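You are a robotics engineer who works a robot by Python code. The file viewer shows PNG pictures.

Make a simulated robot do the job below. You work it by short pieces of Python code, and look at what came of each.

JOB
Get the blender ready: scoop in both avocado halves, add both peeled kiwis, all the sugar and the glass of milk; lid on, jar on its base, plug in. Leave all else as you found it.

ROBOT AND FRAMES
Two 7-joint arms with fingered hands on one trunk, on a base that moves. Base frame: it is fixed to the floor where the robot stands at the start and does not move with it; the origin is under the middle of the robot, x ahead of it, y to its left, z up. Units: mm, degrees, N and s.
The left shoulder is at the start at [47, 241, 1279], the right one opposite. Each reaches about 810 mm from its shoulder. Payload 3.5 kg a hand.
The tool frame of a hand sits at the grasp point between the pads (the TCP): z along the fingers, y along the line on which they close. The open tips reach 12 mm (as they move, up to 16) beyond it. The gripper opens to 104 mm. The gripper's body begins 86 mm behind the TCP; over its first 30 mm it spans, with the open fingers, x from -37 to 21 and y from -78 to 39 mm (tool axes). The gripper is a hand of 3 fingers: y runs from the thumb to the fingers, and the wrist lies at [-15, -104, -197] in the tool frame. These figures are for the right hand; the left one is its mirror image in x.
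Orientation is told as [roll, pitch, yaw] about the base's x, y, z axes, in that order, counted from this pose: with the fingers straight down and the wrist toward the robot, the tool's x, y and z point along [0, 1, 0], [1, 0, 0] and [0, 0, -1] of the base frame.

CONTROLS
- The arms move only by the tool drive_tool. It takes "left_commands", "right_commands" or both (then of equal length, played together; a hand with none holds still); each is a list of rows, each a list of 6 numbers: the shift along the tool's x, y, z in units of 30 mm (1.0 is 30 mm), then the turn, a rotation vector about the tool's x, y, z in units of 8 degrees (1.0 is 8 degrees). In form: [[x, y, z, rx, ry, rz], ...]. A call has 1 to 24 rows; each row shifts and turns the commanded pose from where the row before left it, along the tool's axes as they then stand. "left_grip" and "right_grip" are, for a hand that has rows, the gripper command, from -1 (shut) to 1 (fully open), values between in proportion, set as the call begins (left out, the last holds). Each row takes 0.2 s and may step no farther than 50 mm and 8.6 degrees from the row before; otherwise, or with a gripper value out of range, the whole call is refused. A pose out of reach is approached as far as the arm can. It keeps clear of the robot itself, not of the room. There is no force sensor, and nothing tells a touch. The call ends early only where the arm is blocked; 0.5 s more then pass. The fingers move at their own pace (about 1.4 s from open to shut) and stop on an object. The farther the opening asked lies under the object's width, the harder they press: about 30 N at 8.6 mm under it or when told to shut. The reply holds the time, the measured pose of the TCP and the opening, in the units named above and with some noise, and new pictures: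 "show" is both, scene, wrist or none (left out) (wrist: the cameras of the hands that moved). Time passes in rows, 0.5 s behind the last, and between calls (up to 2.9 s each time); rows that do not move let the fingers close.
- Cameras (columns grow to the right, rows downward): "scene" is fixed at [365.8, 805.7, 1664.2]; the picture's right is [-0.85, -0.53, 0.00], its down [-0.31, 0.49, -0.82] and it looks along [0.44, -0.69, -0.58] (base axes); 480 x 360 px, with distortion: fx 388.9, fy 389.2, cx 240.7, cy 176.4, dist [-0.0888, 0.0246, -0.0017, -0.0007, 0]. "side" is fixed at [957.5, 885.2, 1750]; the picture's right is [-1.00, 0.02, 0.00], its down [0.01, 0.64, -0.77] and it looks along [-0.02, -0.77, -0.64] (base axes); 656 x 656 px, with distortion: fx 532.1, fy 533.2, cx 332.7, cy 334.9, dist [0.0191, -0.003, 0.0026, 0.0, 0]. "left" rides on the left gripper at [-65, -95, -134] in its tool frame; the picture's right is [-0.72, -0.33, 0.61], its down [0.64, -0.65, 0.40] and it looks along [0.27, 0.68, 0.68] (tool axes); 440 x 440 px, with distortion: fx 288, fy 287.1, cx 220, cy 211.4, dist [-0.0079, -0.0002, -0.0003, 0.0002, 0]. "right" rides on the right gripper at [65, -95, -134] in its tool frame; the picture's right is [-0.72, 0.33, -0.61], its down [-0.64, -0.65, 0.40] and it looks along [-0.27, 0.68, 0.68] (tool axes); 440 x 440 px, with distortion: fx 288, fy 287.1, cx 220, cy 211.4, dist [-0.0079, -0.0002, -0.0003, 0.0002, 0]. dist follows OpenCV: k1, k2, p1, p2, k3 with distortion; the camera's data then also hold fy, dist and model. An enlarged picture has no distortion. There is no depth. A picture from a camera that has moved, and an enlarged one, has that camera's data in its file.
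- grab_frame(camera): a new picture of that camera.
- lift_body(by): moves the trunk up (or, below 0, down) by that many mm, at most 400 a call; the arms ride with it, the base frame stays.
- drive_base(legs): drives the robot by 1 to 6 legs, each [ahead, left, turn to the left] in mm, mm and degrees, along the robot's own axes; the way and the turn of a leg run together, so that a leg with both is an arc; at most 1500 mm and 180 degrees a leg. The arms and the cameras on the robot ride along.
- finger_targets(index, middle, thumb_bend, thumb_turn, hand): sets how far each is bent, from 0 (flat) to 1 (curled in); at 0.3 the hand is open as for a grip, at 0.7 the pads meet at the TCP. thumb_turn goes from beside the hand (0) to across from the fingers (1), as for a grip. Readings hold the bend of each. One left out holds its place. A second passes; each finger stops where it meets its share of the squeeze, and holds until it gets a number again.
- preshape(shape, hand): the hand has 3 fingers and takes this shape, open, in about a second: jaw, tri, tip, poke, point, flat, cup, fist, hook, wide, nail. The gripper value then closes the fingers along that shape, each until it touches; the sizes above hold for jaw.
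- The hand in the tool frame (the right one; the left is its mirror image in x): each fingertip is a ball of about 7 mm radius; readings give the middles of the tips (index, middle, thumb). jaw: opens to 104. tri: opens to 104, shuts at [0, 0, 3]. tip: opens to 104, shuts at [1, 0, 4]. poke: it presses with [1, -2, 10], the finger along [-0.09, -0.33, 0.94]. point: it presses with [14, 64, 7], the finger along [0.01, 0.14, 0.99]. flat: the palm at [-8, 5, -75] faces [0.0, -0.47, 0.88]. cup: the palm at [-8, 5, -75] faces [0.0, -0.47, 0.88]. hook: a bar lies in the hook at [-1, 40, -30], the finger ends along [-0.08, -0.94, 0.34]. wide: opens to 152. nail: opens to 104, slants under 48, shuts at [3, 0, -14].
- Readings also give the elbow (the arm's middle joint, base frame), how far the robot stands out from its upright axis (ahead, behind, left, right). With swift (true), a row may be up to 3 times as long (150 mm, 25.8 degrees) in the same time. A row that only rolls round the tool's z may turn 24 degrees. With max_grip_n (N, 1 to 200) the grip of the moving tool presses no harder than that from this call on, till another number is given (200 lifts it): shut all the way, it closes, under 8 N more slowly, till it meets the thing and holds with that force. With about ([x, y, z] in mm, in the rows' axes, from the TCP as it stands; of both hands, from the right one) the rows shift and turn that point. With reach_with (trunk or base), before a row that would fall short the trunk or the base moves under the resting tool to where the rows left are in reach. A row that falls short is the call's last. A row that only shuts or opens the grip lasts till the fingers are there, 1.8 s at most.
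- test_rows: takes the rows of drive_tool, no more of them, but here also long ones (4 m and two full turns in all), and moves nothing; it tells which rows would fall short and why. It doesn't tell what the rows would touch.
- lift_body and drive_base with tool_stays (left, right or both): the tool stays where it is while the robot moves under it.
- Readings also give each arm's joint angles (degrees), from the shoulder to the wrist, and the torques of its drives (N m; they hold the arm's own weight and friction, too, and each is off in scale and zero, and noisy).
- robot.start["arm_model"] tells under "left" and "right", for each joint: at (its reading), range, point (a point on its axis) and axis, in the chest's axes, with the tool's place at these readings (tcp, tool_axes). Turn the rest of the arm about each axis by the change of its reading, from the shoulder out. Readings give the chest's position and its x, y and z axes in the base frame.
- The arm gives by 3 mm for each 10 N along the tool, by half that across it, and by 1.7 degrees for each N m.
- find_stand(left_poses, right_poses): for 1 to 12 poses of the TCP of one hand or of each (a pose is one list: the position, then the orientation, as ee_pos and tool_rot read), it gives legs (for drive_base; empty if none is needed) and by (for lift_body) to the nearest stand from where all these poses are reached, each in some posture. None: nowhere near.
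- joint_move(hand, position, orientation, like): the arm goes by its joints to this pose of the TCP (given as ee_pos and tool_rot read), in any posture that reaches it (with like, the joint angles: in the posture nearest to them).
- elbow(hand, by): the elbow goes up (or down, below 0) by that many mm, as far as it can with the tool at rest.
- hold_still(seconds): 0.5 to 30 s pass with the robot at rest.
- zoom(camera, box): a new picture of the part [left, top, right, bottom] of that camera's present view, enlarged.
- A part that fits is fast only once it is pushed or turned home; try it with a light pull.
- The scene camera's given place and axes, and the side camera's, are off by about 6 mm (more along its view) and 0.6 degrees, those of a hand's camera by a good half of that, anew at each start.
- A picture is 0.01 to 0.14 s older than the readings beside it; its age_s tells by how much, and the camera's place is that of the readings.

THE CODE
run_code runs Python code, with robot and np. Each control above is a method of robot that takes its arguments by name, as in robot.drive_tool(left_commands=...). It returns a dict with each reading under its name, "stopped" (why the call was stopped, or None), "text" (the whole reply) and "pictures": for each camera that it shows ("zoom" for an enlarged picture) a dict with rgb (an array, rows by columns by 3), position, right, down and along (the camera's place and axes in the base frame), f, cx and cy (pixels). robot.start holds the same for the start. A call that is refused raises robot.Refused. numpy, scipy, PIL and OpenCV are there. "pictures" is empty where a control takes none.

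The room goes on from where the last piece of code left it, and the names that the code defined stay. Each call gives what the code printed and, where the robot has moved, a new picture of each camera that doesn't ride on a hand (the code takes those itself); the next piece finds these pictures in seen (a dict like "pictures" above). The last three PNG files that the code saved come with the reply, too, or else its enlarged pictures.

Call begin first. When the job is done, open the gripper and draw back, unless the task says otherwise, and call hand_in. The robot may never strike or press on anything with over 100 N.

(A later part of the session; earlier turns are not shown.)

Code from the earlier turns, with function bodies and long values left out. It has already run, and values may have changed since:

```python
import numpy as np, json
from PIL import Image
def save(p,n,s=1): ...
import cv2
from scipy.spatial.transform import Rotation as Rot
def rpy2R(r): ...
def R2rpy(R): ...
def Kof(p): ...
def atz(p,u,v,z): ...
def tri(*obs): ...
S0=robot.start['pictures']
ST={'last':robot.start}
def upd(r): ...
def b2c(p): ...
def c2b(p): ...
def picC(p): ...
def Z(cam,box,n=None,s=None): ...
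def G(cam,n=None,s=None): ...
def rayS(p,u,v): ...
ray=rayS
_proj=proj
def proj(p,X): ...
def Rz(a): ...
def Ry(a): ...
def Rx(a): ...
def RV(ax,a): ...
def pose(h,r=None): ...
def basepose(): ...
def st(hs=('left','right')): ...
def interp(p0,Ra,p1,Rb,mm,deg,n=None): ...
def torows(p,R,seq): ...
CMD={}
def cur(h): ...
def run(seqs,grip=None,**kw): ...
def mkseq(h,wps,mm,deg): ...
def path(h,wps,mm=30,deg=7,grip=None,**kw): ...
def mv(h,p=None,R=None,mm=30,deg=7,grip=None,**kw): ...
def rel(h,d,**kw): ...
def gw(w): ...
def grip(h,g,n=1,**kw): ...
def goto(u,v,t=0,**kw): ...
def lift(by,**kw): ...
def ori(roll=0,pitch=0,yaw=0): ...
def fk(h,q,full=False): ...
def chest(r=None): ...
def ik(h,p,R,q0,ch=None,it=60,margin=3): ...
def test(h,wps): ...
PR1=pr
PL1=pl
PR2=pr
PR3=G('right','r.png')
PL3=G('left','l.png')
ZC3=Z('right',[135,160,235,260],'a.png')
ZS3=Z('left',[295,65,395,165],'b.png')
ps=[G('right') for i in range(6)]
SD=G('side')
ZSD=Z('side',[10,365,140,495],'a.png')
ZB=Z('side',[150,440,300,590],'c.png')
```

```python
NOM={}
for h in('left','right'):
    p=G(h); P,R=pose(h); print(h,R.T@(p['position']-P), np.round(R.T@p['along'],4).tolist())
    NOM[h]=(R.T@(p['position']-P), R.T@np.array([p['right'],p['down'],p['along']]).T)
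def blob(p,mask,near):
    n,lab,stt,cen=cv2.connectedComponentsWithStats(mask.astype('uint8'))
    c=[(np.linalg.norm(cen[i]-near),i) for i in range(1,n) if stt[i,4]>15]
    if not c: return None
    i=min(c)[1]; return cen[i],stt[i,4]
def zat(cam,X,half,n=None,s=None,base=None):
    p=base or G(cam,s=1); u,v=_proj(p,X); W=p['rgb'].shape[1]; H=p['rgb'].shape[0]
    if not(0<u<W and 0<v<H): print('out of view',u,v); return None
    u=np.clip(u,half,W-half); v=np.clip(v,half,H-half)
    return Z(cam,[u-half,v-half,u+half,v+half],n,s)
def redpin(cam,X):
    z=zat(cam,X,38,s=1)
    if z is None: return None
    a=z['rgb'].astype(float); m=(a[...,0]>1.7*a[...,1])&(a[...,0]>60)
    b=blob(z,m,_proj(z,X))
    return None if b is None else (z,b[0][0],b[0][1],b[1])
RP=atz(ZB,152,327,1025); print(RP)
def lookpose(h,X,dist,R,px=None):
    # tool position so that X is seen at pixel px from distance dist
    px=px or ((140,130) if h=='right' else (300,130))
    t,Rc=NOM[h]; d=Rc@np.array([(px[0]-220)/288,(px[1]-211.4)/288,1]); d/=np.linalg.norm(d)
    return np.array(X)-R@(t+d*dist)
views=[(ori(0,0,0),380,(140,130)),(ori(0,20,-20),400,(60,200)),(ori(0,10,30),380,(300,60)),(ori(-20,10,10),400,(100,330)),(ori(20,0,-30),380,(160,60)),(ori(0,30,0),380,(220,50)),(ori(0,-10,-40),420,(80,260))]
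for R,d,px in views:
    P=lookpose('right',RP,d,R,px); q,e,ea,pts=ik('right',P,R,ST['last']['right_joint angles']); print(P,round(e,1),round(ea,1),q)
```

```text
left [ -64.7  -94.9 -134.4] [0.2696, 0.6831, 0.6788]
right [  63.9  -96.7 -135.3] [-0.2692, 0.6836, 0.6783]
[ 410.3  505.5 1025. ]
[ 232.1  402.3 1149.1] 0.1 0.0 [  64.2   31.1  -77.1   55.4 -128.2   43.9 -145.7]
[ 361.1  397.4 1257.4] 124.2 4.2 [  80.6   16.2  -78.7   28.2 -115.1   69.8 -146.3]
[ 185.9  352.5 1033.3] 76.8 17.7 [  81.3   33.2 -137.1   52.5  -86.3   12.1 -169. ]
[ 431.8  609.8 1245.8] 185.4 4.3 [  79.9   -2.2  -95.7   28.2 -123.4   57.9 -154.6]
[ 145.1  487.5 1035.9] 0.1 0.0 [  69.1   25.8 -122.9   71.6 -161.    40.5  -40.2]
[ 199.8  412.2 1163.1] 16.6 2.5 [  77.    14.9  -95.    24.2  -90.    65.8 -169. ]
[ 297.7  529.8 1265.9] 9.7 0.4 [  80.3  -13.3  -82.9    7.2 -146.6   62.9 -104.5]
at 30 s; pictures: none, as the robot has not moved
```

```python
A=[];B=[]
for i in range(8):
    r=upd(robot.hold_still(seconds=0.5)); p=G('right'); P,R=pose('right')
    A.append(np.r_[P,R2rpy(R)]); B.append(np.r_[p['position'],R.T@(p['position']-P)])
    print(np.round(A[-1],2).tolist(),np.round(B[-1],2).tolist(),r['right_joint angles'],r['robot x, y, heading'])
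print(np.std(A,0).round(2).tolist(),np.std(B,0).round(2).tolist())
print(robot.grab_frame(camera='right').keys())
```

```text
[228.97, 329.62, 1298.6, -0.4, 0.1, -25.0] [168.67, 428.9, 1433.8, 63.55, -96.84, -135.48] [76.9, 40.0, -72.8, 68.2, -132.3, 71.6, -125.1] [392.1, 151.0, 31.1]
[229.05, 329.57, 1298.6, -0.4, 0.1, -25.0] [168.79, 428.71, 1433.7, 63.44, -96.75, -135.38] [76.9, 40.0, -72.8, 68.2, -132.3, 71.6, -125.1] [392.1, 151.0, 31.1]
[229.09, 329.43, 1298.6, -0.4, 0.1, -25.0] [168.79, 428.71, 1433.7, 63.55, -96.84, -135.38] [76.9, 40.0, -72.8, 68.2, -132.3, 71.6, -125.1] [392.1, 151.0, 31.1]
[229.09, 329.43, 1298.6, -0.4, 0.1, -25.0] [168.79, 428.71, 1433.7, 63.55, -96.84, -135.38] [76.9, 40.0, -72.8, 68.2, -132.3, 71.6, -125.1] [392.1, 151.0, 31.1]
[229.14, 329.52, 1298.6, -0.4, 0.1, -25.0] [168.79, 428.71, 1433.7, 63.45, -96.85, -135.38] [76.9, 40.0, -72.8, 68.2, -132.3, 71.6, -125.1] [392.1, 151.0, 31.1]
[229.09, 329.43, 1298.5, -0.4, 0.1, -25.0] [168.79, 428.71, 1433.7, 63.55, -96.84, -135.48] [76.9, 40.0, -72.8, 68.2, -132.3, 71.6, -125.1] [392.1, 151.0, 31.1]
[229.14, 329.52, 1298.6, -0.4, 0.1, -25.0] [168.79, 428.71, 1433.7, 63.45, -96.85, -135.38] [76.9, 40.0, -72.8, 68.2, -132.3, 71.6, -125.1] [392.1, 151.0, 31.1]
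[229.14, 329.52, 1298.6, -0.4, 0.1, -25.0] [168.79, 428.71, 1433.7, 63.45, -96.85, -135.38] [76.9, 40.0, -72.8, 68.2, -132.3, 71.6, -125.1] [392.1, 151.0, 31.1]
[0.05, 0.07, 0.03, 0.0, 0.0, 0.0] [0.04, 0.06, 0.03, 0.05, 0.03, 0.04]
dict_keys(['stopped', 'text', 'taken', 'pictures'])
at 34 s; pictures: scene, side
```

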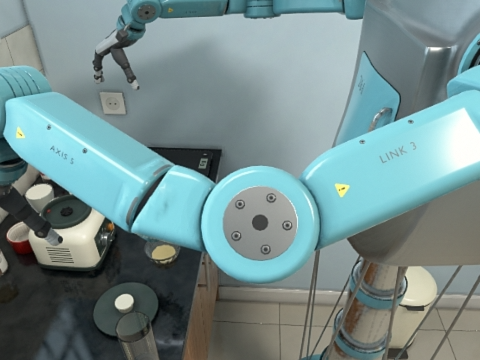

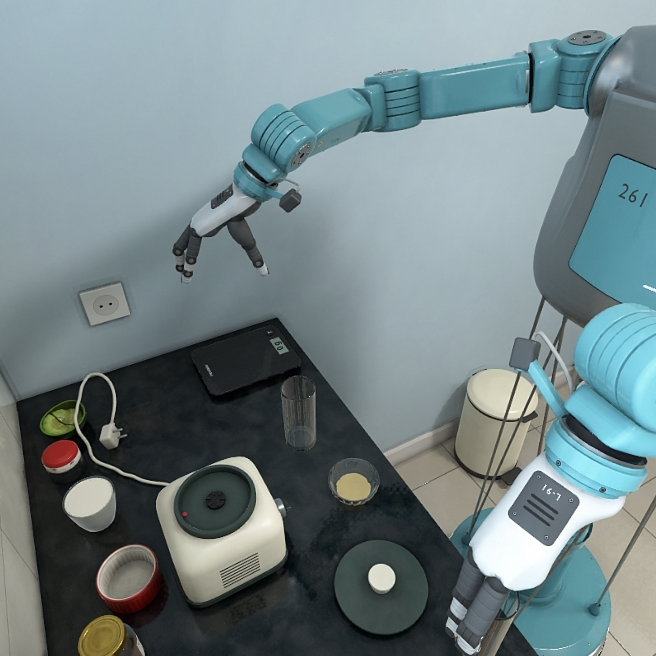

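```python
for h,sx in(('right',1),('left',-1)):
    t=np.array([65*sx,-95,-134.]); NOM[h]=(t,NOM[h][1])
rng=np.random.default_rng(1)
def sampleviews(h,X,n,vr,zmin=1200):
    out=[];q0=ST['last'][h+'_joint angles']; s=1 if h=='right' else -1
    while len(out)<n:
        R=ori(rng.uniform(-30,30),rng.uniform(-25,25),rng.uniform(-50,50))
        px=[(140,130),(60,200),(300,70),(90,330),(160,60),(80,80),(200,150),(370,70)][len(out)%8]
        if h=='left': px=(440-px[0],px[1])
        P=lookpose(h,X,rng.uniform(280,560),R,px)
        if P[2]<zmin or P[2]>1450 or not(vr[0]<P[1]<vr[1]) or P[0]>380: continue
        q,e,ea,pts=ik(h,P,R,q0,margin=10)
        if e<1 and ea<.5 and q[3]>30: out.append((P,R))
    return out
CAL={'left':[],'right':[]}
mv('left',[120,1050,1330],ori(0,0,10))
for P,R in sampleviews('right',RP,8,(250,700)):
    ok=mv('right',P,R); upd(robot.hold_still(seconds=.5))
    o=redpin('right',RP); Pm,Rm=pose('right')
    if o:
        CAL['right'].append((o[0],o[1],o[2],Pm,Rm,P,R,dict(ST['last']))); print(P,Pm-P,Rm.T@(o[0]['position']-Pm),R.T@(o[0]['position']-P),o[3],np.array(o[1:3])-_proj(o[0],RP))
print(tri(*[c[:3] for c in CAL['right']]))
```

```text
[ 186.5  512.6 1358.6] [-0.9  0.4  0.7] [  63.6  -95.4 -133.7] [  63.9  -96.6 -133.8] 538 [-24.  -7.]
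[ 188.3  284.1 1292.1] [-0.8 -1.3 -0.6] [  65.   -95.1 -133.5] [  64.1  -95.9 -133.2] 542 [-34.5 -20.6]
[  23.8  574.1 1218.6] [-0.5 -1.2  0.7] [  66.   -96.2 -133.6] [  64.8  -97.  -133.9] 577 [-13.5 -14.6]
[ 318.   430.9 1394.7] [-0.9 -0.7  0.9] [  64.4  -95.8 -134.2] [  63.3  -96.3 -135.8] 663 [-35.5  -4. ]
[ 129.3  411.3 1317.4] [-1.  -1.   0.8] [  64.8  -95.8 -134.6] [  63.4  -97.4 -134.5] 644 [-16.8 -19.8]
[ 134.1  382.1 1329.6] [-0.8 -0.6 -0.2] [  65.3  -96.9 -135. ] [  64.5  -98.  -134.6] 682 [-21.2 -26.5]
[ 185.3  559.4 1223.9] [0.2 0.2 0.6] [  64.2  -96.1 -134.3] [  63.8  -96.3 -135.1] 657 [-23.4  -7.7]
  dev right [-1.5 -2.9  0.5] 0.3
[  -5.   528.3 1201. ] [-1.3 -3.   0.7] [  65.5  -94.9 -132.1] [  62.3  -97.4 -133.4] 678 [-25.3  -7.7]
(array([ 408.3,  513.1, 1027.4]), [1.6, 2.3, 0.9, 1.7, 2.6, 1.7, 3.2, 1.6])
at 58 s; pictures: scene, side, 109_zoom.png, 113_zoom.png, 117_zoom.png
```

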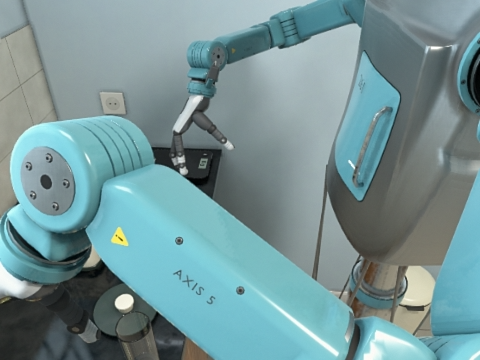

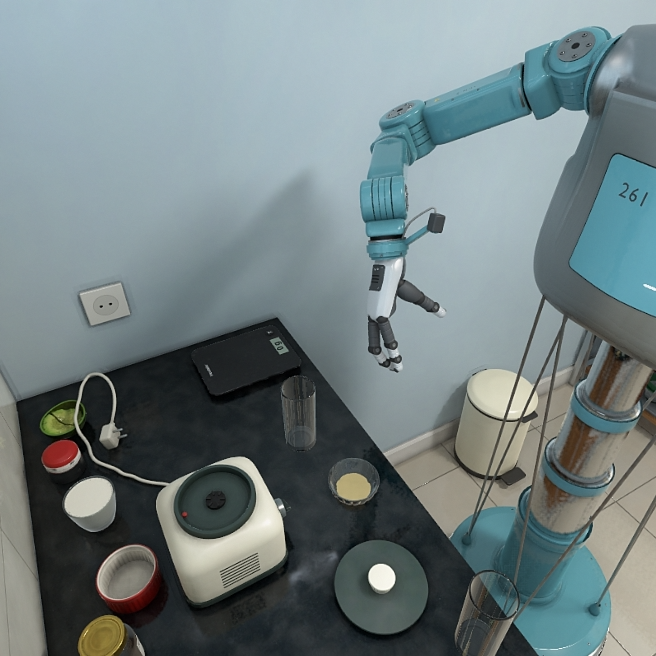

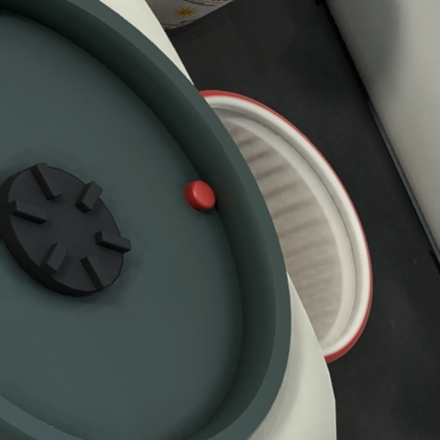

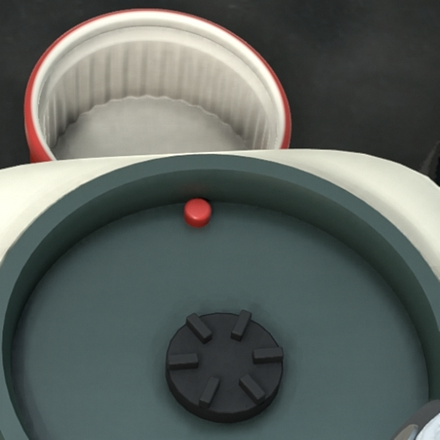

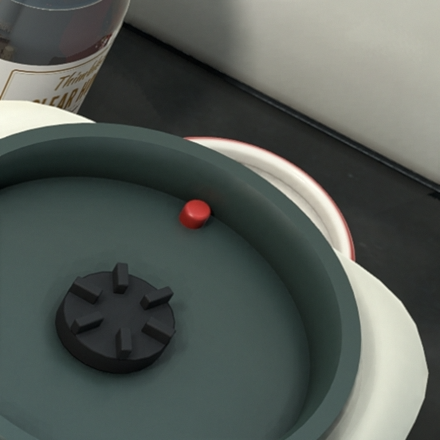

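```python
from scipy.optimize import least_squares
RP=np.array([408.3,513.1,1027.4])
mv('right',[100,300,1330],ori(0,0,-10))
for P,R in sampleviews('left',RP,9,(560,950)):
    ok=mv('left',P,R); upd(robot.hold_still(seconds=.5))
    o=redpin('left',RP); Pm,Rm=pose('left')
    if o:
        CAL['left'].append((o[0],o[1],o[2],Pm,Rm,P,R,dict(ST['last']))); print(P,Pm-P,Rm.T@(o[0]['position']-Pm),o[3],np.array(o[1:3])-_proj(o[0],RP))
print(tri(*[c[:3] for c in CAL['left']]))
def corr(p,x):
    q=dict(p); M=np.array([p['right'],p['down'],p['along']]).T
    q['position']=p['position']+M@x[:3]; M2=M@Rot.from_rotvec(np.radians(x[3:6])).as_matrix()
    q['right'],q['down'],q['along']=M2.T; return q
def res(x):
    X=x[12:15]; r=[]
    for k,h in enumerate(('left','right')):
        for c in CAL[h]:
            o,w=ray(corr(c[0],x[6*k:6*k+6]),c[1],c[2]); d=X-o; r+=list((d-w*(d@w))/0.9)
        r+=list(x[6*k:6*k+3]/2.5)+list(x[6*k+3:6*k+6]/0.25)
    return np.array(r)
s=least_squares(res,np.r_[np.zeros(12),RP]); print(np.round(s.x,2).tolist(),np.sqrt(np.mean(s.fun**2)))
print(np.round(np.sqrt(np.diag(np.linalg.inv(s.jac.T@s.jac))),2).tolist()); print(s.fun)
Image.new('RGB',(8,8)).save('a.png')
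```

```text
[ 142.9  671.7 1206.6] [-0.1 -0.3  0.8] [ -66.7  -94.1 -134.4] 490 [  1.4 -26.6]
[ 206.5  676.  1326.4] [ 0.9 -0.9 -0.2] [ -65.3  -95.5 -134.5] 518 [ 12.9 -18.6]
[  61.9  715.5 1200.3] [ 0.5 -0.8 -0.4] [ -66.2  -95.7 -135.2] 395 [  7.4 -20.2]
[ 291.3  623.  1352.1] [ 0.7  0.3 -2. ] [ -67.2  -94.9 -135.4] 712 [ 18.3 -25.4]
[  77.4  573.6 1203.8] [ 0.8 -0.5  0.3] [ -65.4  -95.3 -133.4] 723 [ 26.7 -13. ]
[ 122.8  616.1 1233.6] [-0.4 -0.2  1.4] [ -65.5  -95.  -133.7] 764 [ 10.1 -16.8]
[ 200.   742.3 1255.1] [ 0.1 -0.7 -0.7] [ -64.6  -94.6 -134.2] 431 [ -0.4 -14.1]
  dev left [ 1.7 -2.8 -0.5] 0.2
[   9.   630.4 1200.3] [ 1.4 -2.6 -2.1] [ -65.4  -95.7 -134.5] 583 [ 22.  -13.3]
[ 225.9  680.4 1261.6] [-0.1 -1.1 -1.4] [ -65.6  -94.1 -135.2] 547 [ -3.7 -24.4]
(array([ 410.4,  506.4, 1027.1]), [1.2, 1.7, 1.3, 2.0, 0.8, 3.2, 1.1, 2.3, 0.5])
[-1.48, 1.81, -2.97, 0.04, -0.01, 0.1, 1.78, 0.9, 0.29, -0.06, 0.41, -0.19, 407.98, 508.28, 1029.57] 0.6193759672765271
[1.46, 1.53, 0.84, 0.17, 0.16, 0.09, 1.46, 1.53, 0.93, 0.16, 0.16, 0.09, 0.78, 0.54, 0.99]
[ 0.3  1.3 -0.1 -0.4 -0.7 -0.1  0.   0.4 -0.2  0.3  0.7  0.  -0.4  1.8 -0.6  0.1 -1.4  0.1 -1.1 -1.8  0.2  0.5  0.2  0.5 -0.2  0.5 -0.4 -0.6  0.7
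 -1.2  0.2 -0.   0.4  0.3  0.2  0.1 -0.1 -0.2 -0.2 -0.6 -0.4 -0.5  0.2 -0.   0.1  0.1 -0.2  0.1 -0.1 -0.7 -0.1  0.1  0.4  0.   0.9 -0.1  1.1  0.7
  0.4  0.1 -0.2  1.7 -0.8]
at 86 s; pictures: scene, side, a.png
```

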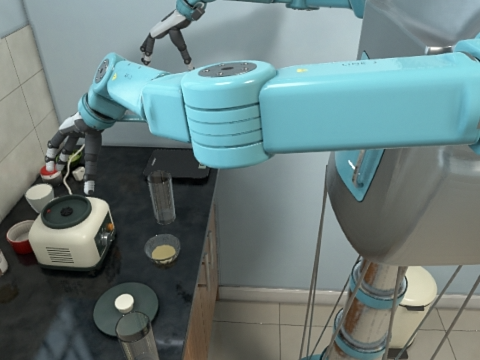

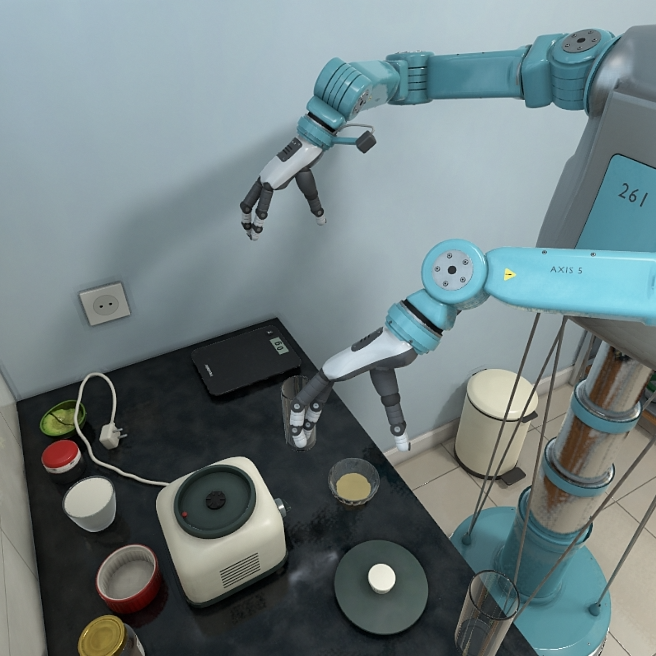

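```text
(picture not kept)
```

```python
MOUNT={'left':s.x[:6].copy(),'right':s.x[6:12].copy()}; RP=s.x[12:15].copy()
_Z,_G=Z,G
def Z(cam,box,n=None,s=None):
    p=_Z(cam,box,n,s); return corr(p,MOUNT[cam]) if cam in MOUNT else p
def G(cam,n=None,s=None):
    p=_G(cam,n,s); return corr(p,MOUNT[cam]) if cam in MOUNT else p
for n_ in 'PR1 PR2 PR3 ZC3 ZA1 ZA2 ZK2 ZA3'.split(): globals()[n_]=corr(globals()[n_],MOUNT['right'])
for n_ in 'PL1 PL3 ZS3'.split(): globals()[n_]=corr(globals()[n_],MOUNT['left'])
mv('left',[300,720,1250],ori(0,5,25))
ZS4=zat('left',[520,830,910],65,'a.png')
mv('right',[330,190,1250],ori(0,10,-30)); st()
PR4=G('right','r.png')
ZC4=zat('right',[500,160,930],75,'b.png')
```

```text
dev left [-38.7 -21.3   5.6] 36.7
  dev right [-78.9  37.4  26.8] 7.7
t 89.6 base [-400.4  675.2   -0.2] chest [-397.2  676.2 1531.7] trunk [-627.0, 128.0]
left [ 260.6  698.2 1254.8] rpy [13.9 -0.7 -8.1] w 103.7 jaw q [ 80.5 -18.6 -83.2  10.7  48.7 -53.7  28.5] elb [-102.8  791.1 1490.9]
right [ 251.1  227.4 1276.8] rpy [  0.3   6.8 -23. ] w 103.8 jaw q [  82.    24.3  -59.1   12.3 -123.5   58.5 -169.1] elb [ -93.1  334.7 1505.4]
at 90 s; pictures: scene, side, a.png, r.png, b.png
```

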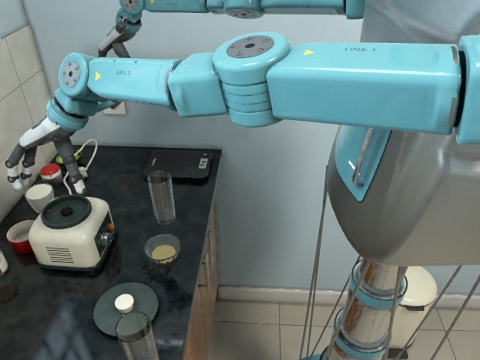

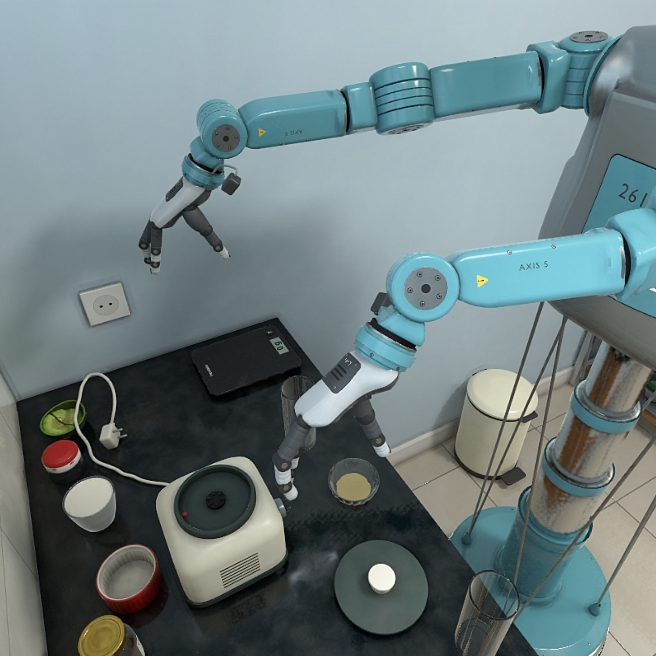

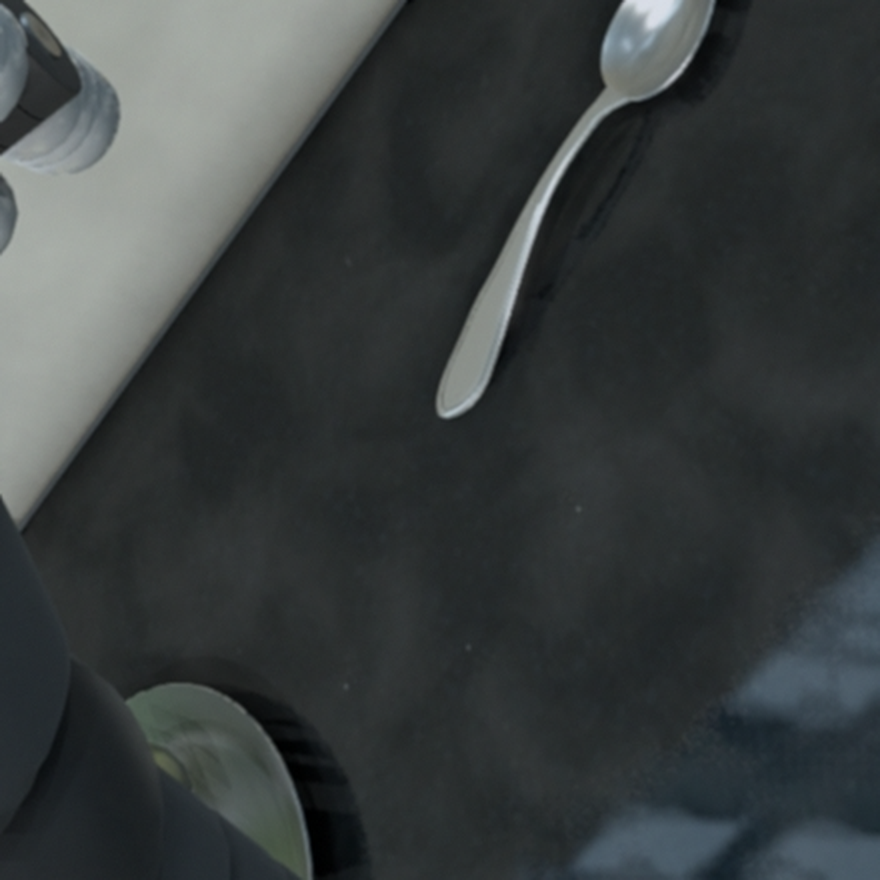

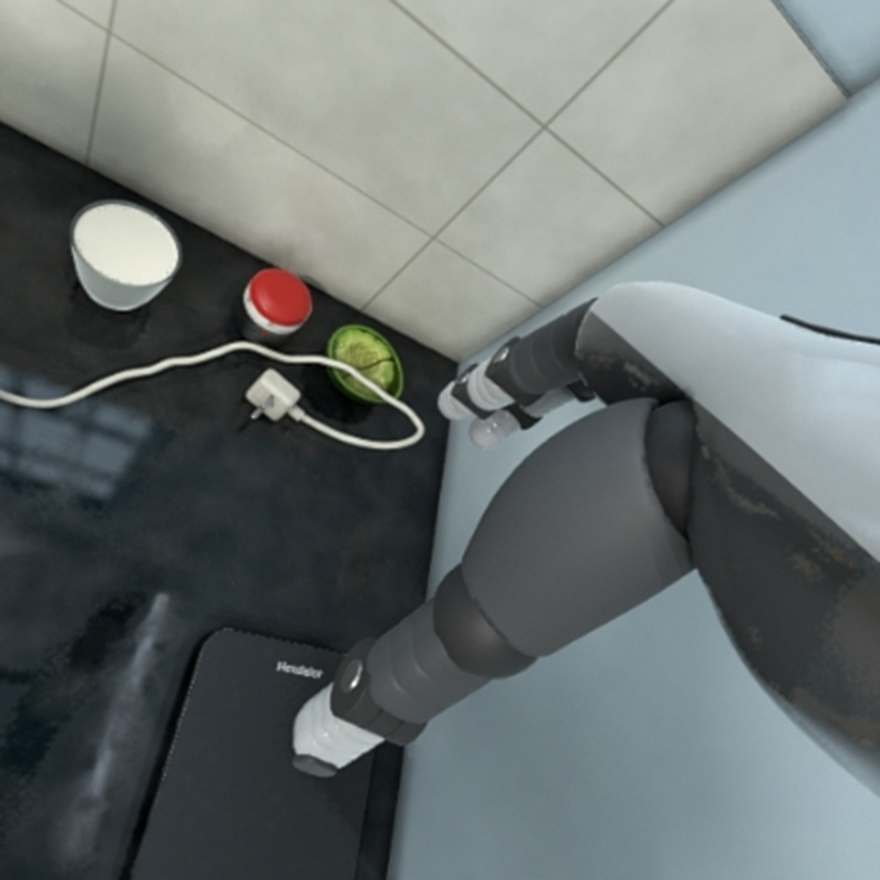

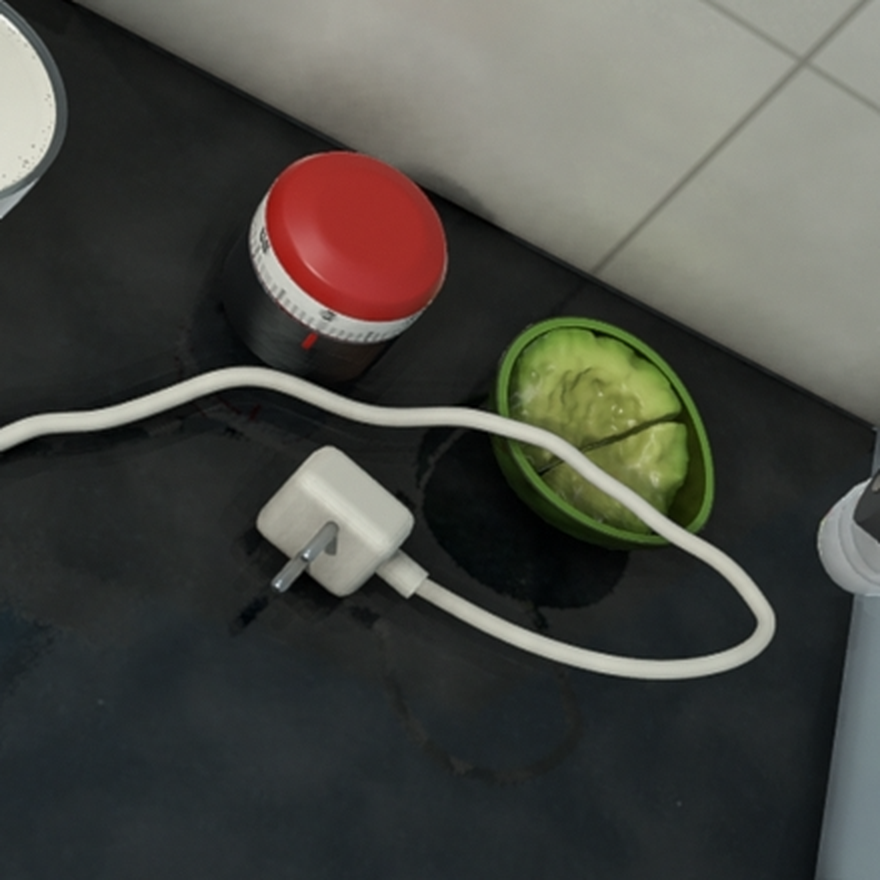

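```python
print(ST['last']['text'][:500]); print(ST['last']['text'][-400:])
CMD.clear()
print('back corner',tri((PR4,459,362),(ZC3,742,339),(ZSD,33,183)))
print('tileline',tri((ZC3,476,198),(ZC4,595,273)))
print('pin1 tip',tri((ZC3,193,603),(ZC4,279,585),(ZSD,562,326)))
print('pin2 tip',tri((ZC3,146,648),(ZSD,585,356)))
print('boot end',tri((ZC3,318,635),(ZC4,418,584),(ZSD,513,294)))
print('timer top',tri((ZC3,225,165),(ZC4,358,228),(ZSD,252,440)))
print('crack end',tri((ZC3,615,388),(ZC4,683,417),(ZSD,208,244)))
print('loop apex',tri((ZC3,772,665),(ZC4,765,625),(ZSD,415,48)))
print('spoon tail',tri((ZS3,120,693),(ZS4,445,414)))
print('spoon neck',tri((ZS3,533,340),(ZS4,615,97)))
print('speck',tri((ZS3,290,844),(ZS4,578,509)))
print('speck',tri((ZS3,20,475),(ZS4,348,261)))
print('milk',tri((PR3,196,320),(PR4,126,242),(SD,89,498)))
print('kiwiY',tri((PR1,396,291),(PR2,323,408),(PL3,483,414)))
print('kiwiG',tri((PR1,424,266),(PR2,355,391),(PL3,472,374)))
print('avo1',tri((PR1,356,423),(PR2,281,562),(PL3,582,526)))
print('board corner',tri((PR1,286,555),(PR2,108,855),(PL3,699,677)))
print('board corner',tri((PR1,404,393),(PR2,339,541),(PL3,582,446)))
print('board corner',tri((PR1,35,352),(PL3,425,761)))
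print('blade',tri((PR1,178,276),(PR2,9,287)))
print('spout',tri((PR1,286,262),(PR2,246,200)))
print('pin',_proj(ZB,RP))
```

```text
clock: 89.6
left_ee_pos: [944.9, 514.0, 1254.8]
left_tool_rot: [13.9, -0.7, 23.2]
left_gripper_width: 103.7
left_shape: jaw
left_bend: [0.3, 0.3, 0.3, 0.97]
left_fingertips: [[-5.9, 58.4, 3.2], [10.3, 60.0, 3.6], [0.2, -59.1, 1.8]]
left_joint angles: [80.5, -18.6, -83.2, 10.7, 48.7, -53.7, 28.5]
left_joint torques: [15.89, -0.41, 0.83, 0.72, -0.27, 0.39, 0.02]
left_elbow: [586.2, 404.6, 1490.9]
right_ee_pos: [1181.4, 106.8, 1276.8]
right_tool_rot: [0.3, 6.8, 8.3]
right_gripper_width: 103.8
right
s the arm can: row 7 (row 7: the arm is stretched; short by 31.0 mm and 2.0 degrees)
right joints allow a turn about the tool's z of: [10.0, 0.0]
trunk travel left (down, up): [-627.0, 128.0]
robot x, y, heading: [392.1, 150.9, 31.1]
stands out: [734.0, 240.0, 307.0, 499.0]
chest position: [394.3, 153.4, 1531.7]
chest axes: [[0.8554, 0.518, -0.0033], [-0.518, 0.8554, 0.0004], [0.003, 0.0014, 1.0]]
back corner (array([607.1, -20.7, 906.5]), [14.8, 21.2, 8.3])
tileline (array([616.8, 104.2, 902.3]), [0.1, 0.1])
pin1 tip (array([437.2, 196.6, 931.5]), [3.8, 9.0, 5.2])
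pin2 tip (array([437. , 194.9, 912. ]), [1.0, 1.0])
boot end (array([452. , 152.1, 916.8]), [1.1, 1.1, 1.7])
timer top (array([552.3, 208.8, 952.5]), [0.6, 1.3, 1.6])
crack end (array([550.8,  68.9, 928. ]), [0.7, 0.2, 0.5])
loop apex (array([452.5,  48.4, 971.8]), [0.7, 0.8, 0.1])
spoon tail (array([531.9, 827.4, 899.9]), [0.6, 0.6])
spoon neck (array([543.8, 712.2, 908.9]), [0.6, 0.6])
speck (array([471.2, 814.2, 898.6]), [0.8, 0.8])
speck (array([606.7, 819.1, 899.6]), [0.7, 0.7])
milk (array([529.6, 344.4, 961.3]), [0.4, 0.7, 0.8])
kiwiY (array([ 470.4, 1015.6,  927.6]), [1.9, 2.2, 1.3])
kiwiG (array([ 522.1, 1008.9,  929.3]), [1.8, 1.9, 1.5])
avo1 (array([305.9, 961.5, 947.2]), [1.5, 0.9, 1.1])
board corner (array([161.7, 933. , 919.3]), [3.4, 2.8, 1.0])
board corner (array([383.4, 934.2, 918.3]), [1.6, 1.1, 1.2])
board corner (array([ 175.6, 1217.4,  914.8]), [0.9, 0.9])
blade (array([ 301.2, 1175.9,  956.4]), [0.3, 0.3])
spout (array([ 317.5, 1105. , 1092.1]), [0.8, 0.8])
pin [159.1 322.5]
at 90 s; pictures: none, as the robot has not moved
```

```python
def run(seqs,grip=None,check=True,**kw):
    n=max(len(s) for s in seqs.values())
    for h in seqs: seqs[h]=list(seqs[h])+[seqs[h][-1]]*(n-len(seqs[h]))
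    for i in range(0,n,24):
        a={}
        for h,s in seqs.items():
            p,R=cur(h); a[h+'_commands']=torows(p,R,s[i:i+24])
        if check and any(np.abs(np.array(v)).max()>1e-3 for v in a.values()):
            t=robot.test_rows(**a)['text']
            if 'would fall short' in t: print(t); raise RuntimeError('would fall short')
        a.update(kw)
        for h in seqs:
            if grip and grip.get(h) is not None and i==0: a[h+'_grip']=float(grip[h])
        r=upd(robot.drive_tool(**a))
        bad=bool(r['stopped']) or 'short by' in r['text']
        for h,s in seqs.items():
            CMD[h]=s[i:i+24][-1]
            p,R=pose(h); e=p-CMD[h][0]; ea=np.degrees(np.linalg.norm(Rot.from_matrix(R.T@CMD[h][1]).as_rotvec()))
            if np.linalg.norm(e)>3 or ea>1.2: print('  dev',h,e,round(ea,1))
            if bad: CMD.pop(h)
        if bad: print(r['text']); raise RuntimeError('stopped')
    return True
mv('right',[100,350,1330],ori(0,0,-10)); mv('left',[120,900,1330],ori(0,0,0))
goto(-620,680,0)
TR=[]
for by in(0,-125,-125,-100,-100,-100):
    if by:
        lift(by,tool_stays='both')
    c,Rc=chest(); b=basepose(); TR.append((ST['last']['trunk travel left (down, up)'][0],c[0]-b[0],c[2],np.degrees(np.arcsin(-Rc[2,0])))); print(np.array(TR[-1]),ST['last']['stands out'])
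st()
```

```text
[-627.     5.6 1533.2    0.2] [595.0, 240.0, 521.0, 567.0]
[-502.    10.3 1409.8    1.3] [594.0, 240.0, 517.0, 559.0]
[-377.    29.6 1285.     4.2] [594.0, 240.0, 498.0, 535.0]
[-277.    55.5 1184.5    8.4] [594.0, 240.0, 468.0, 512.0]
[-177.    91.3 1085.2   14.1] [594.0, 240.0, 415.0, 457.0]
[-137.   108.4 1044.4   16.9] [594.0, 240.0, 373.0, 412.0]
t 107.6 base [-619.2  680.2   -0.4] chest [-510.9  680.6 1044.4] trunk [-137.0, 617.0]
left [ -97.8  903.2 1328.5] rpy [-0.1 -0.1  0.2] w 103.7 jaw q [ 162.    17.8  -76.4   38.4   85.8 -115.3   21.9] elb [-331.4  984.8 1284.8]
right [-118.3  352.6 1330.8] rpy [  0.1   0.  -10.4] w 103.8 jaw q [ 168.4   27.8  -91.    40.4  -90.1  115.  -160.7] elb [-357.9  326.4 1284.9]
at 108 s; pictures: scene, side
```

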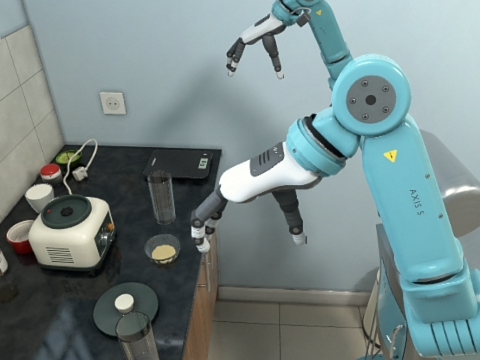

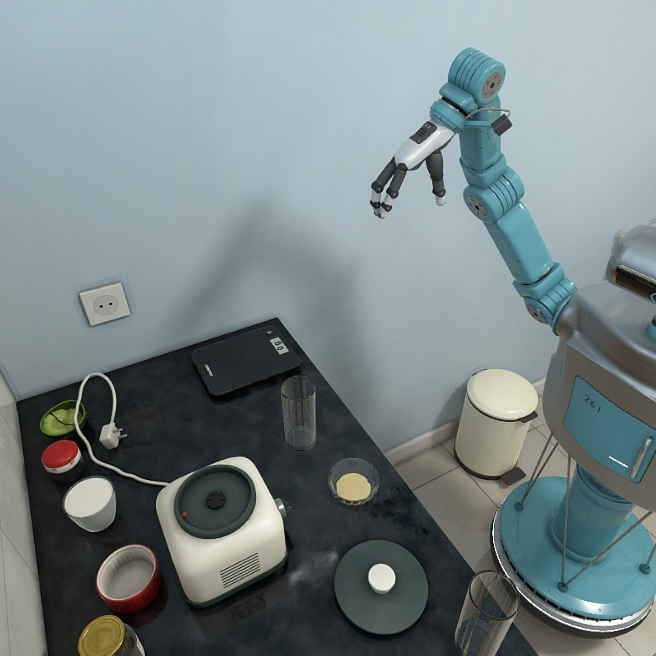

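```python
TRt=np.array([[1044,108,16.9],[1085,91,14.1],[1184,55,8.4],[1285,28,4.2],[1410,9,1.3],[1533,2,0.2],[1660,0,0]])
def chestat(u,v,t,z):
    x=np.interp(z,TRt[:,0],TRt[:,1]); a=np.interp(z,TRt[:,0],TRt[:,2])
    return np.array([u,v,z])+Rz(t)@np.array([x,0,0]), Rz(t)@Ry(a)
lift(330,tool_stays='both'); goto(-420,800,0); st()
mv('left',[170,780,1330],ori(35,0,0)); st(['left'])
def montage(ps,n,cols=2):
    ims=[np.asarray(p['rgb'] if isinstance(p,dict) else p) for p in ps]
    H=max(i.shape[0] for i in ims); W=max(i.shape[1] for i in ims); rows=(len(ims)+cols-1)//cols
    M=np.zeros((H*rows,W*cols,3),'uint8')
    for k,i in enumerate(ims): M[k//cols*H:k//cols*H+i.shape[0],k%cols*W:k%cols*W+i.shape[1]]=i
    Image.fromarray(M).save(n)
P,R=pose('left'); ps=[]
for sh,g in(('jaw',1),('jaw',-1),('nail',-.4),('hook',-1)):
    r=upd(robot.preshape(shape=sh,hand='left')); grip('left',g); print(sh,ST['last']['left_fingertips'],ST['last']['left_bend'],ST['last']['left_gripper_width'])
    ps.append(zat('side',P+R@[0,-10,-60],110))
montage(ps,'a.png')
```

```text
t 115.5 base [-420.3  800.2    0.1] chest [-406.5  801.4 1370.9] trunk [-465.0, 289.0]
left [  99.5 1026.7 1327.7] rpy [-0.1 -0.   0.5] w 103.7 jaw q [112.7  48.  -88.1 101.4  77.2 -82.3  54.3] elb [-179.4 1246.4 1448.2]
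right [  83.2  475.7 1330.4] rpy [  0.    0.1 -10.1] w 103.8 jaw q [ 126.1   60.5 -103.9  104.   -99.5   79.2 -126.5] elb [-239.2  311.1 1463.7]
left hand would fall short: row 9 (row 9: joint 2 at its end (1 is at the shoulder); short by 16.0 mm and 2.0 degrees; no clear posture reaches the last pose from here; it does with the base 100.0 mm ahead and 0.0 to the left; it does with the tool turned by [6.0, -11.0, -9.0] degrees about the base axes; with reach_with the robot looks for a place from which the rows are in reach)
left fingertips at the last pose, as now bent (base frame): [[876.0, 564.0, 1325.0], [869.0, 577.0, 1334.0], [774.0, 507.0, 1329.0]]
Traceback (most recent call last):
  File "code23", line 7, in <module>
    mv('left',[170,780,1330],ori(35,0,0)); st(['left'])
    ~~^^^^^^^^^^^^^^^^^^^^^^^^^^^^^^^^^^^
  File "code7", line 81, in mv
    def mv(h,p=None,R=None,mm=30,deg=7,grip=None,**kw): return path(h,[(p,R)],mm,deg,grip,**kw)
                                                               ~~~~^^^^^^^^^^^^^^^^^^^^^^^^^^^^
  File "code7", line 80, in path
    def path(h,wps,mm=30,deg=7,grip=None,**kw): return run({h:mkseq(h,wps,mm,deg)},{h:grip},**kw)
                                                       ~~~^^^^^^^^^^^^^^^^^^^^^^^^^^^^^^^^^^^^^^^
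  File "code22", line 11, in run
    if 'would fall short' in t: print(t); raise RuntimeError('would fall short')
                                          ^^^^^^^^^^^^^^^^^^^^^^^^^^^^^^^^^^^^^^
RuntimeError: would fall short
at 116 s; pictures: scene, side
```

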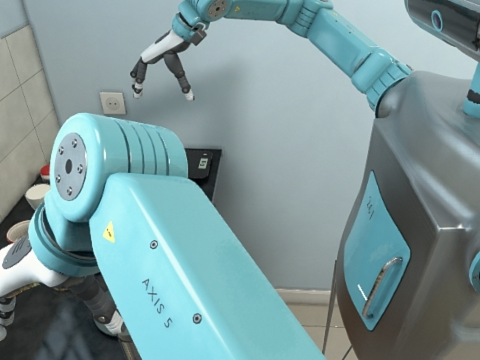

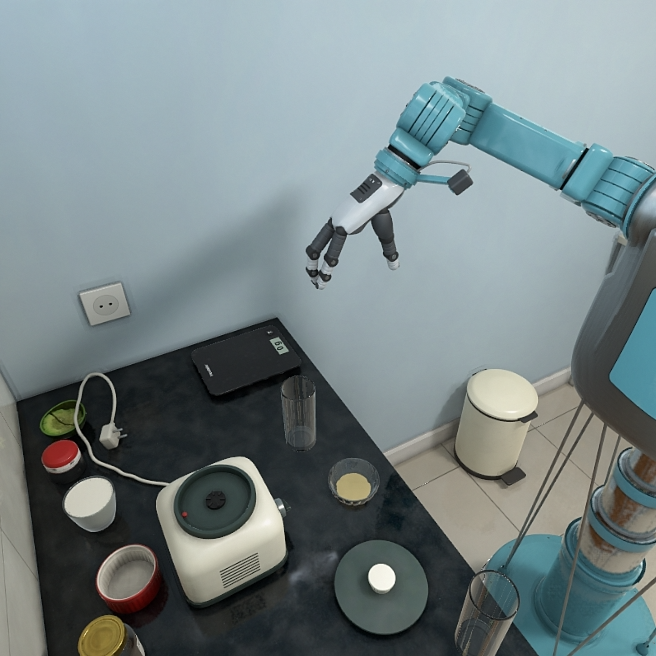

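```python
def montage(ps,n,cols=2):
    ims=[np.asarray(p['rgb'] if isinstance(p,dict) else p) for p in ps if p is not None]
    H=max(i.shape[0] for i in ims); W=max(i.shape[1] for i in ims); rows=(len(ims)+cols-1)//cols
    M=np.zeros((H*rows,W*cols,3),'uint8')
    for k,i in enumerate(ims): M[k//cols*H:k//cols*H+i.shape[0],k%cols*W:k%cols*W+i.shape[1]]=i
    Image.fromarray(M).save(n)
def shape(h,sh): return upd(robot.preshape(shape=sh,hand=h))
def drawgrid(p,P,R,xs,ys,zs):
    im=np.ascontiguousarray(p['rgb']).copy()
    for x in xs:
        for y in ys:
            for z in zs:
                u,v=_proj(p,P+R@[x,y,z]); cv2.circle(im,(int(u),int(v)),4 if (y==0 and z==0) else 1,(255,0,0),-1)
    return im
mv('right',[150,600,1250],ori(40,0,-25)); st(['right'])
P,R=pose('right'); ps=[]
for sh,g in(('jaw',1),('jaw',-1),('nail',-.4),('hook',-1)):
    shape('right',sh); grip('right',g); print(sh,ST['last']['right_fingertips'],ST['last']['right_bend'],ST['last']['right_gripper_width'])
    ps.append(drawgrid(zat('side',P+R@[0,-10,-60],100),P,R,[0],range(-120,81,20),range(-160,21,20)))
montage(ps,'a.png'); shape('right','jaw');
```

```text
t 117.4 base [-420.3  800.2    0.1] chest [-406.9  800.8 1373.3] trunk [-465.0, 289.0]
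right [ 149.7  601.2 1250.6] rpy [ 40.2  -0.1 -25.1] w 103.8 jaw q [ 104.2   57.4 -102.3  109.  -123.4   46.7  -73. ] elb [-201.   321.4 1406.4]
jaw [[5.7, 58.2, 3.5], [-10.6, 59.1, 3.5], [0.5, -59.4, 1.7]] [0.3, 0.3, 0.3, 0.97] 103.8
jaw [[5.8, 3.1, 4.1], [-10.4, 1.4, 3.7], [0.5, -6.2, 3.0]] [0.71, 0.71, 0.7, 1.0] 0.0
nail [[2.1, 19.9, -14.3], [-9.1, -4.0, -48.3], [3.1, -21.9, -15.9]] [0.71, 0.93, 0.5, 1.0] 29.0
hook [[7.8, 2.1, -58.4], [-10.1, 3.2, -55.9], [39.8, 52.8, -43.3]] [1.0, 0.99, 0.81, 0.13] 0.0
at 132 s; pictures: scene, side, a.png
```

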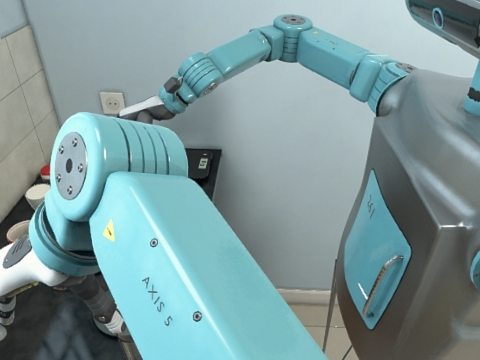

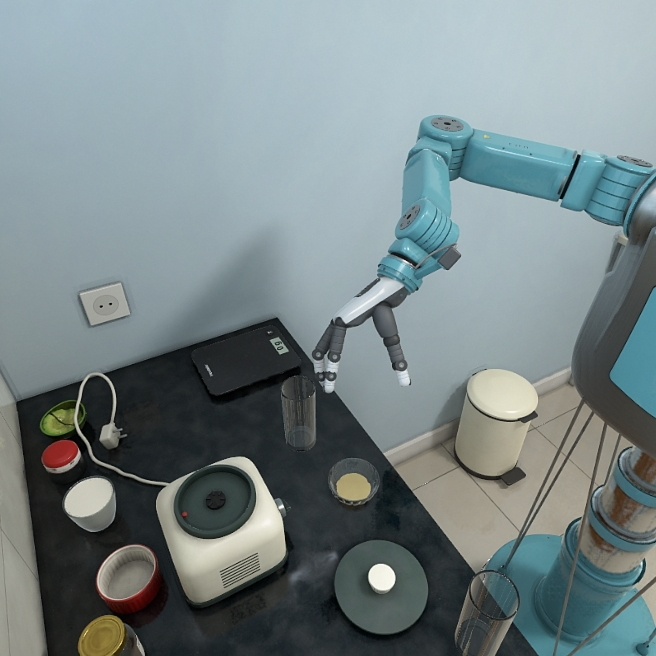

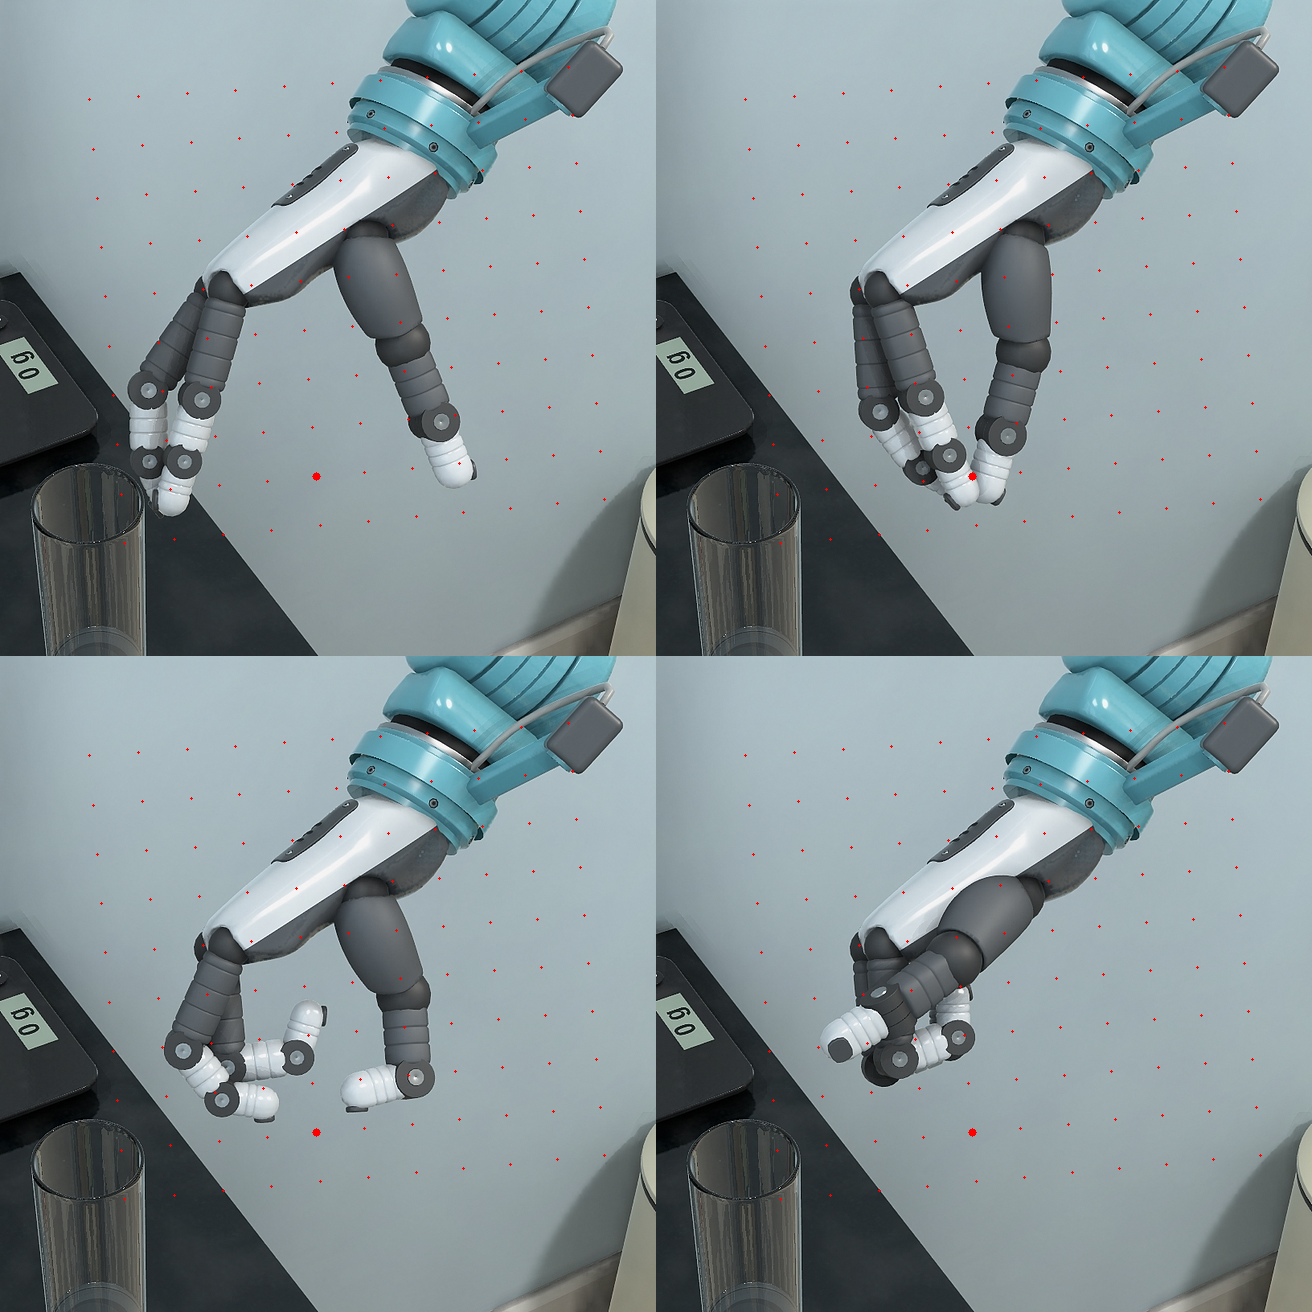

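```python
print('honey',tri((PL3,812,49),(SD,102,640)))
print('ramekin',tri((SD,127,572),(PR3,5,275)))
print('yog',tri((PR1,258,58),(PR2,180,108),(PL1,651,36)))
print('kbowl',tri((PR1,238,386),(PR2,70,465)))
print('plate',tri((PR1,403,282),(PR2,326,412),(PL3,488,401)))
print('bigbowl',atz(PL1,462,194,965))
OB={'glassA':[118,849,34,1056],'glassB':[150,398,34,1063],'sugar':[130,549,46,945],'lid':[188,711,70,925],'knob':[188,711,18,945],'base':[362,500,112,1010],'seat':[362,500,68,1040],
'milk':[530,344,43,975],'timer':[552,209,30,955],'ramekin':[535,490,50,945],'honey':[545,600,38,1000],'plate':[490,1012,62,920],'kiwis':[495,1012,50,952],'kbowl':[262,1065,48,985],
'jar':[301,1176,66,1093],'spout':[315,1120,18,1093],'jhandle':[285,1262,25,1085],'yog':[500,1300,50,1020],'bigbowl':[490,1500,120,980],'avo1':[306,961,46,950],'avo2':[535,95,48,940]}
def over(p,name=None):
    s=p.get('s',1); im=np.asarray(p['rgb']).astype('uint8'); 
    return cv2.resize(im,None,fx=s,fy=s,interpolation=cv2.INTER_CUBIC) if s!=1 else im.copy()
def circ(im,p,c,r,col=(255,0,0),ax=None,n=60):
    t=np.linspace(0,2*np.pi,n); ax=np.eye(3) if ax is None else ax; r=np.broadcast_to(r,2)
    X=np.array(c,float)+np.outer(np.cos(t)*r[0],ax[:,0])+np.outer(np.sin(t)*r[1],ax[:,1]); dots(im,p,X,col)
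def dots(im,p,X,col=(255,0,0),rad=1):
    X=np.atleast_2d(X); d=(X-p['position']); ok=(d@p['along'])>0.4*np.linalg.norm(d,axis=1)
    if not ok.any(): return
    for u,v in np.atleast_2d(proj(p,X[ok])):
        if abs(u)<5000 and abs(v)<5000: cv2.circle(im,(int(round(u)),int(round(v))),rad,col,-1)
def showob(p,n):
    im=over(p)
    for k,(u,v,r,z) in OB.items(): circ(im,p,[u,v,z],r)
    Image.fromarray(im).save(n)
showob(PR1,'a.png'); showob(SD,'b.png'); showob(PL3,'c.png')
```

```text
honey (array([563.5, 597. , 989. ]), [0.4, 0.4])
ramekin (array([514.2, 491.6, 939.6]), [1.1, 1.1])
yog (array([ 496.5, 1258.7, 1010.5]), [2.0, 2.5, 0.5])
kbowl (array([ 257.2, 1074.1,  948.1]), [2.6, 2.6])
plate (array([ 497.6, 1013.1,  905.9]), [0.7, 1.7, 2.2])
bigbowl [ 565.3 1478.   965. ]
at 132 s; pictures: a.png, b.png, c.png
```

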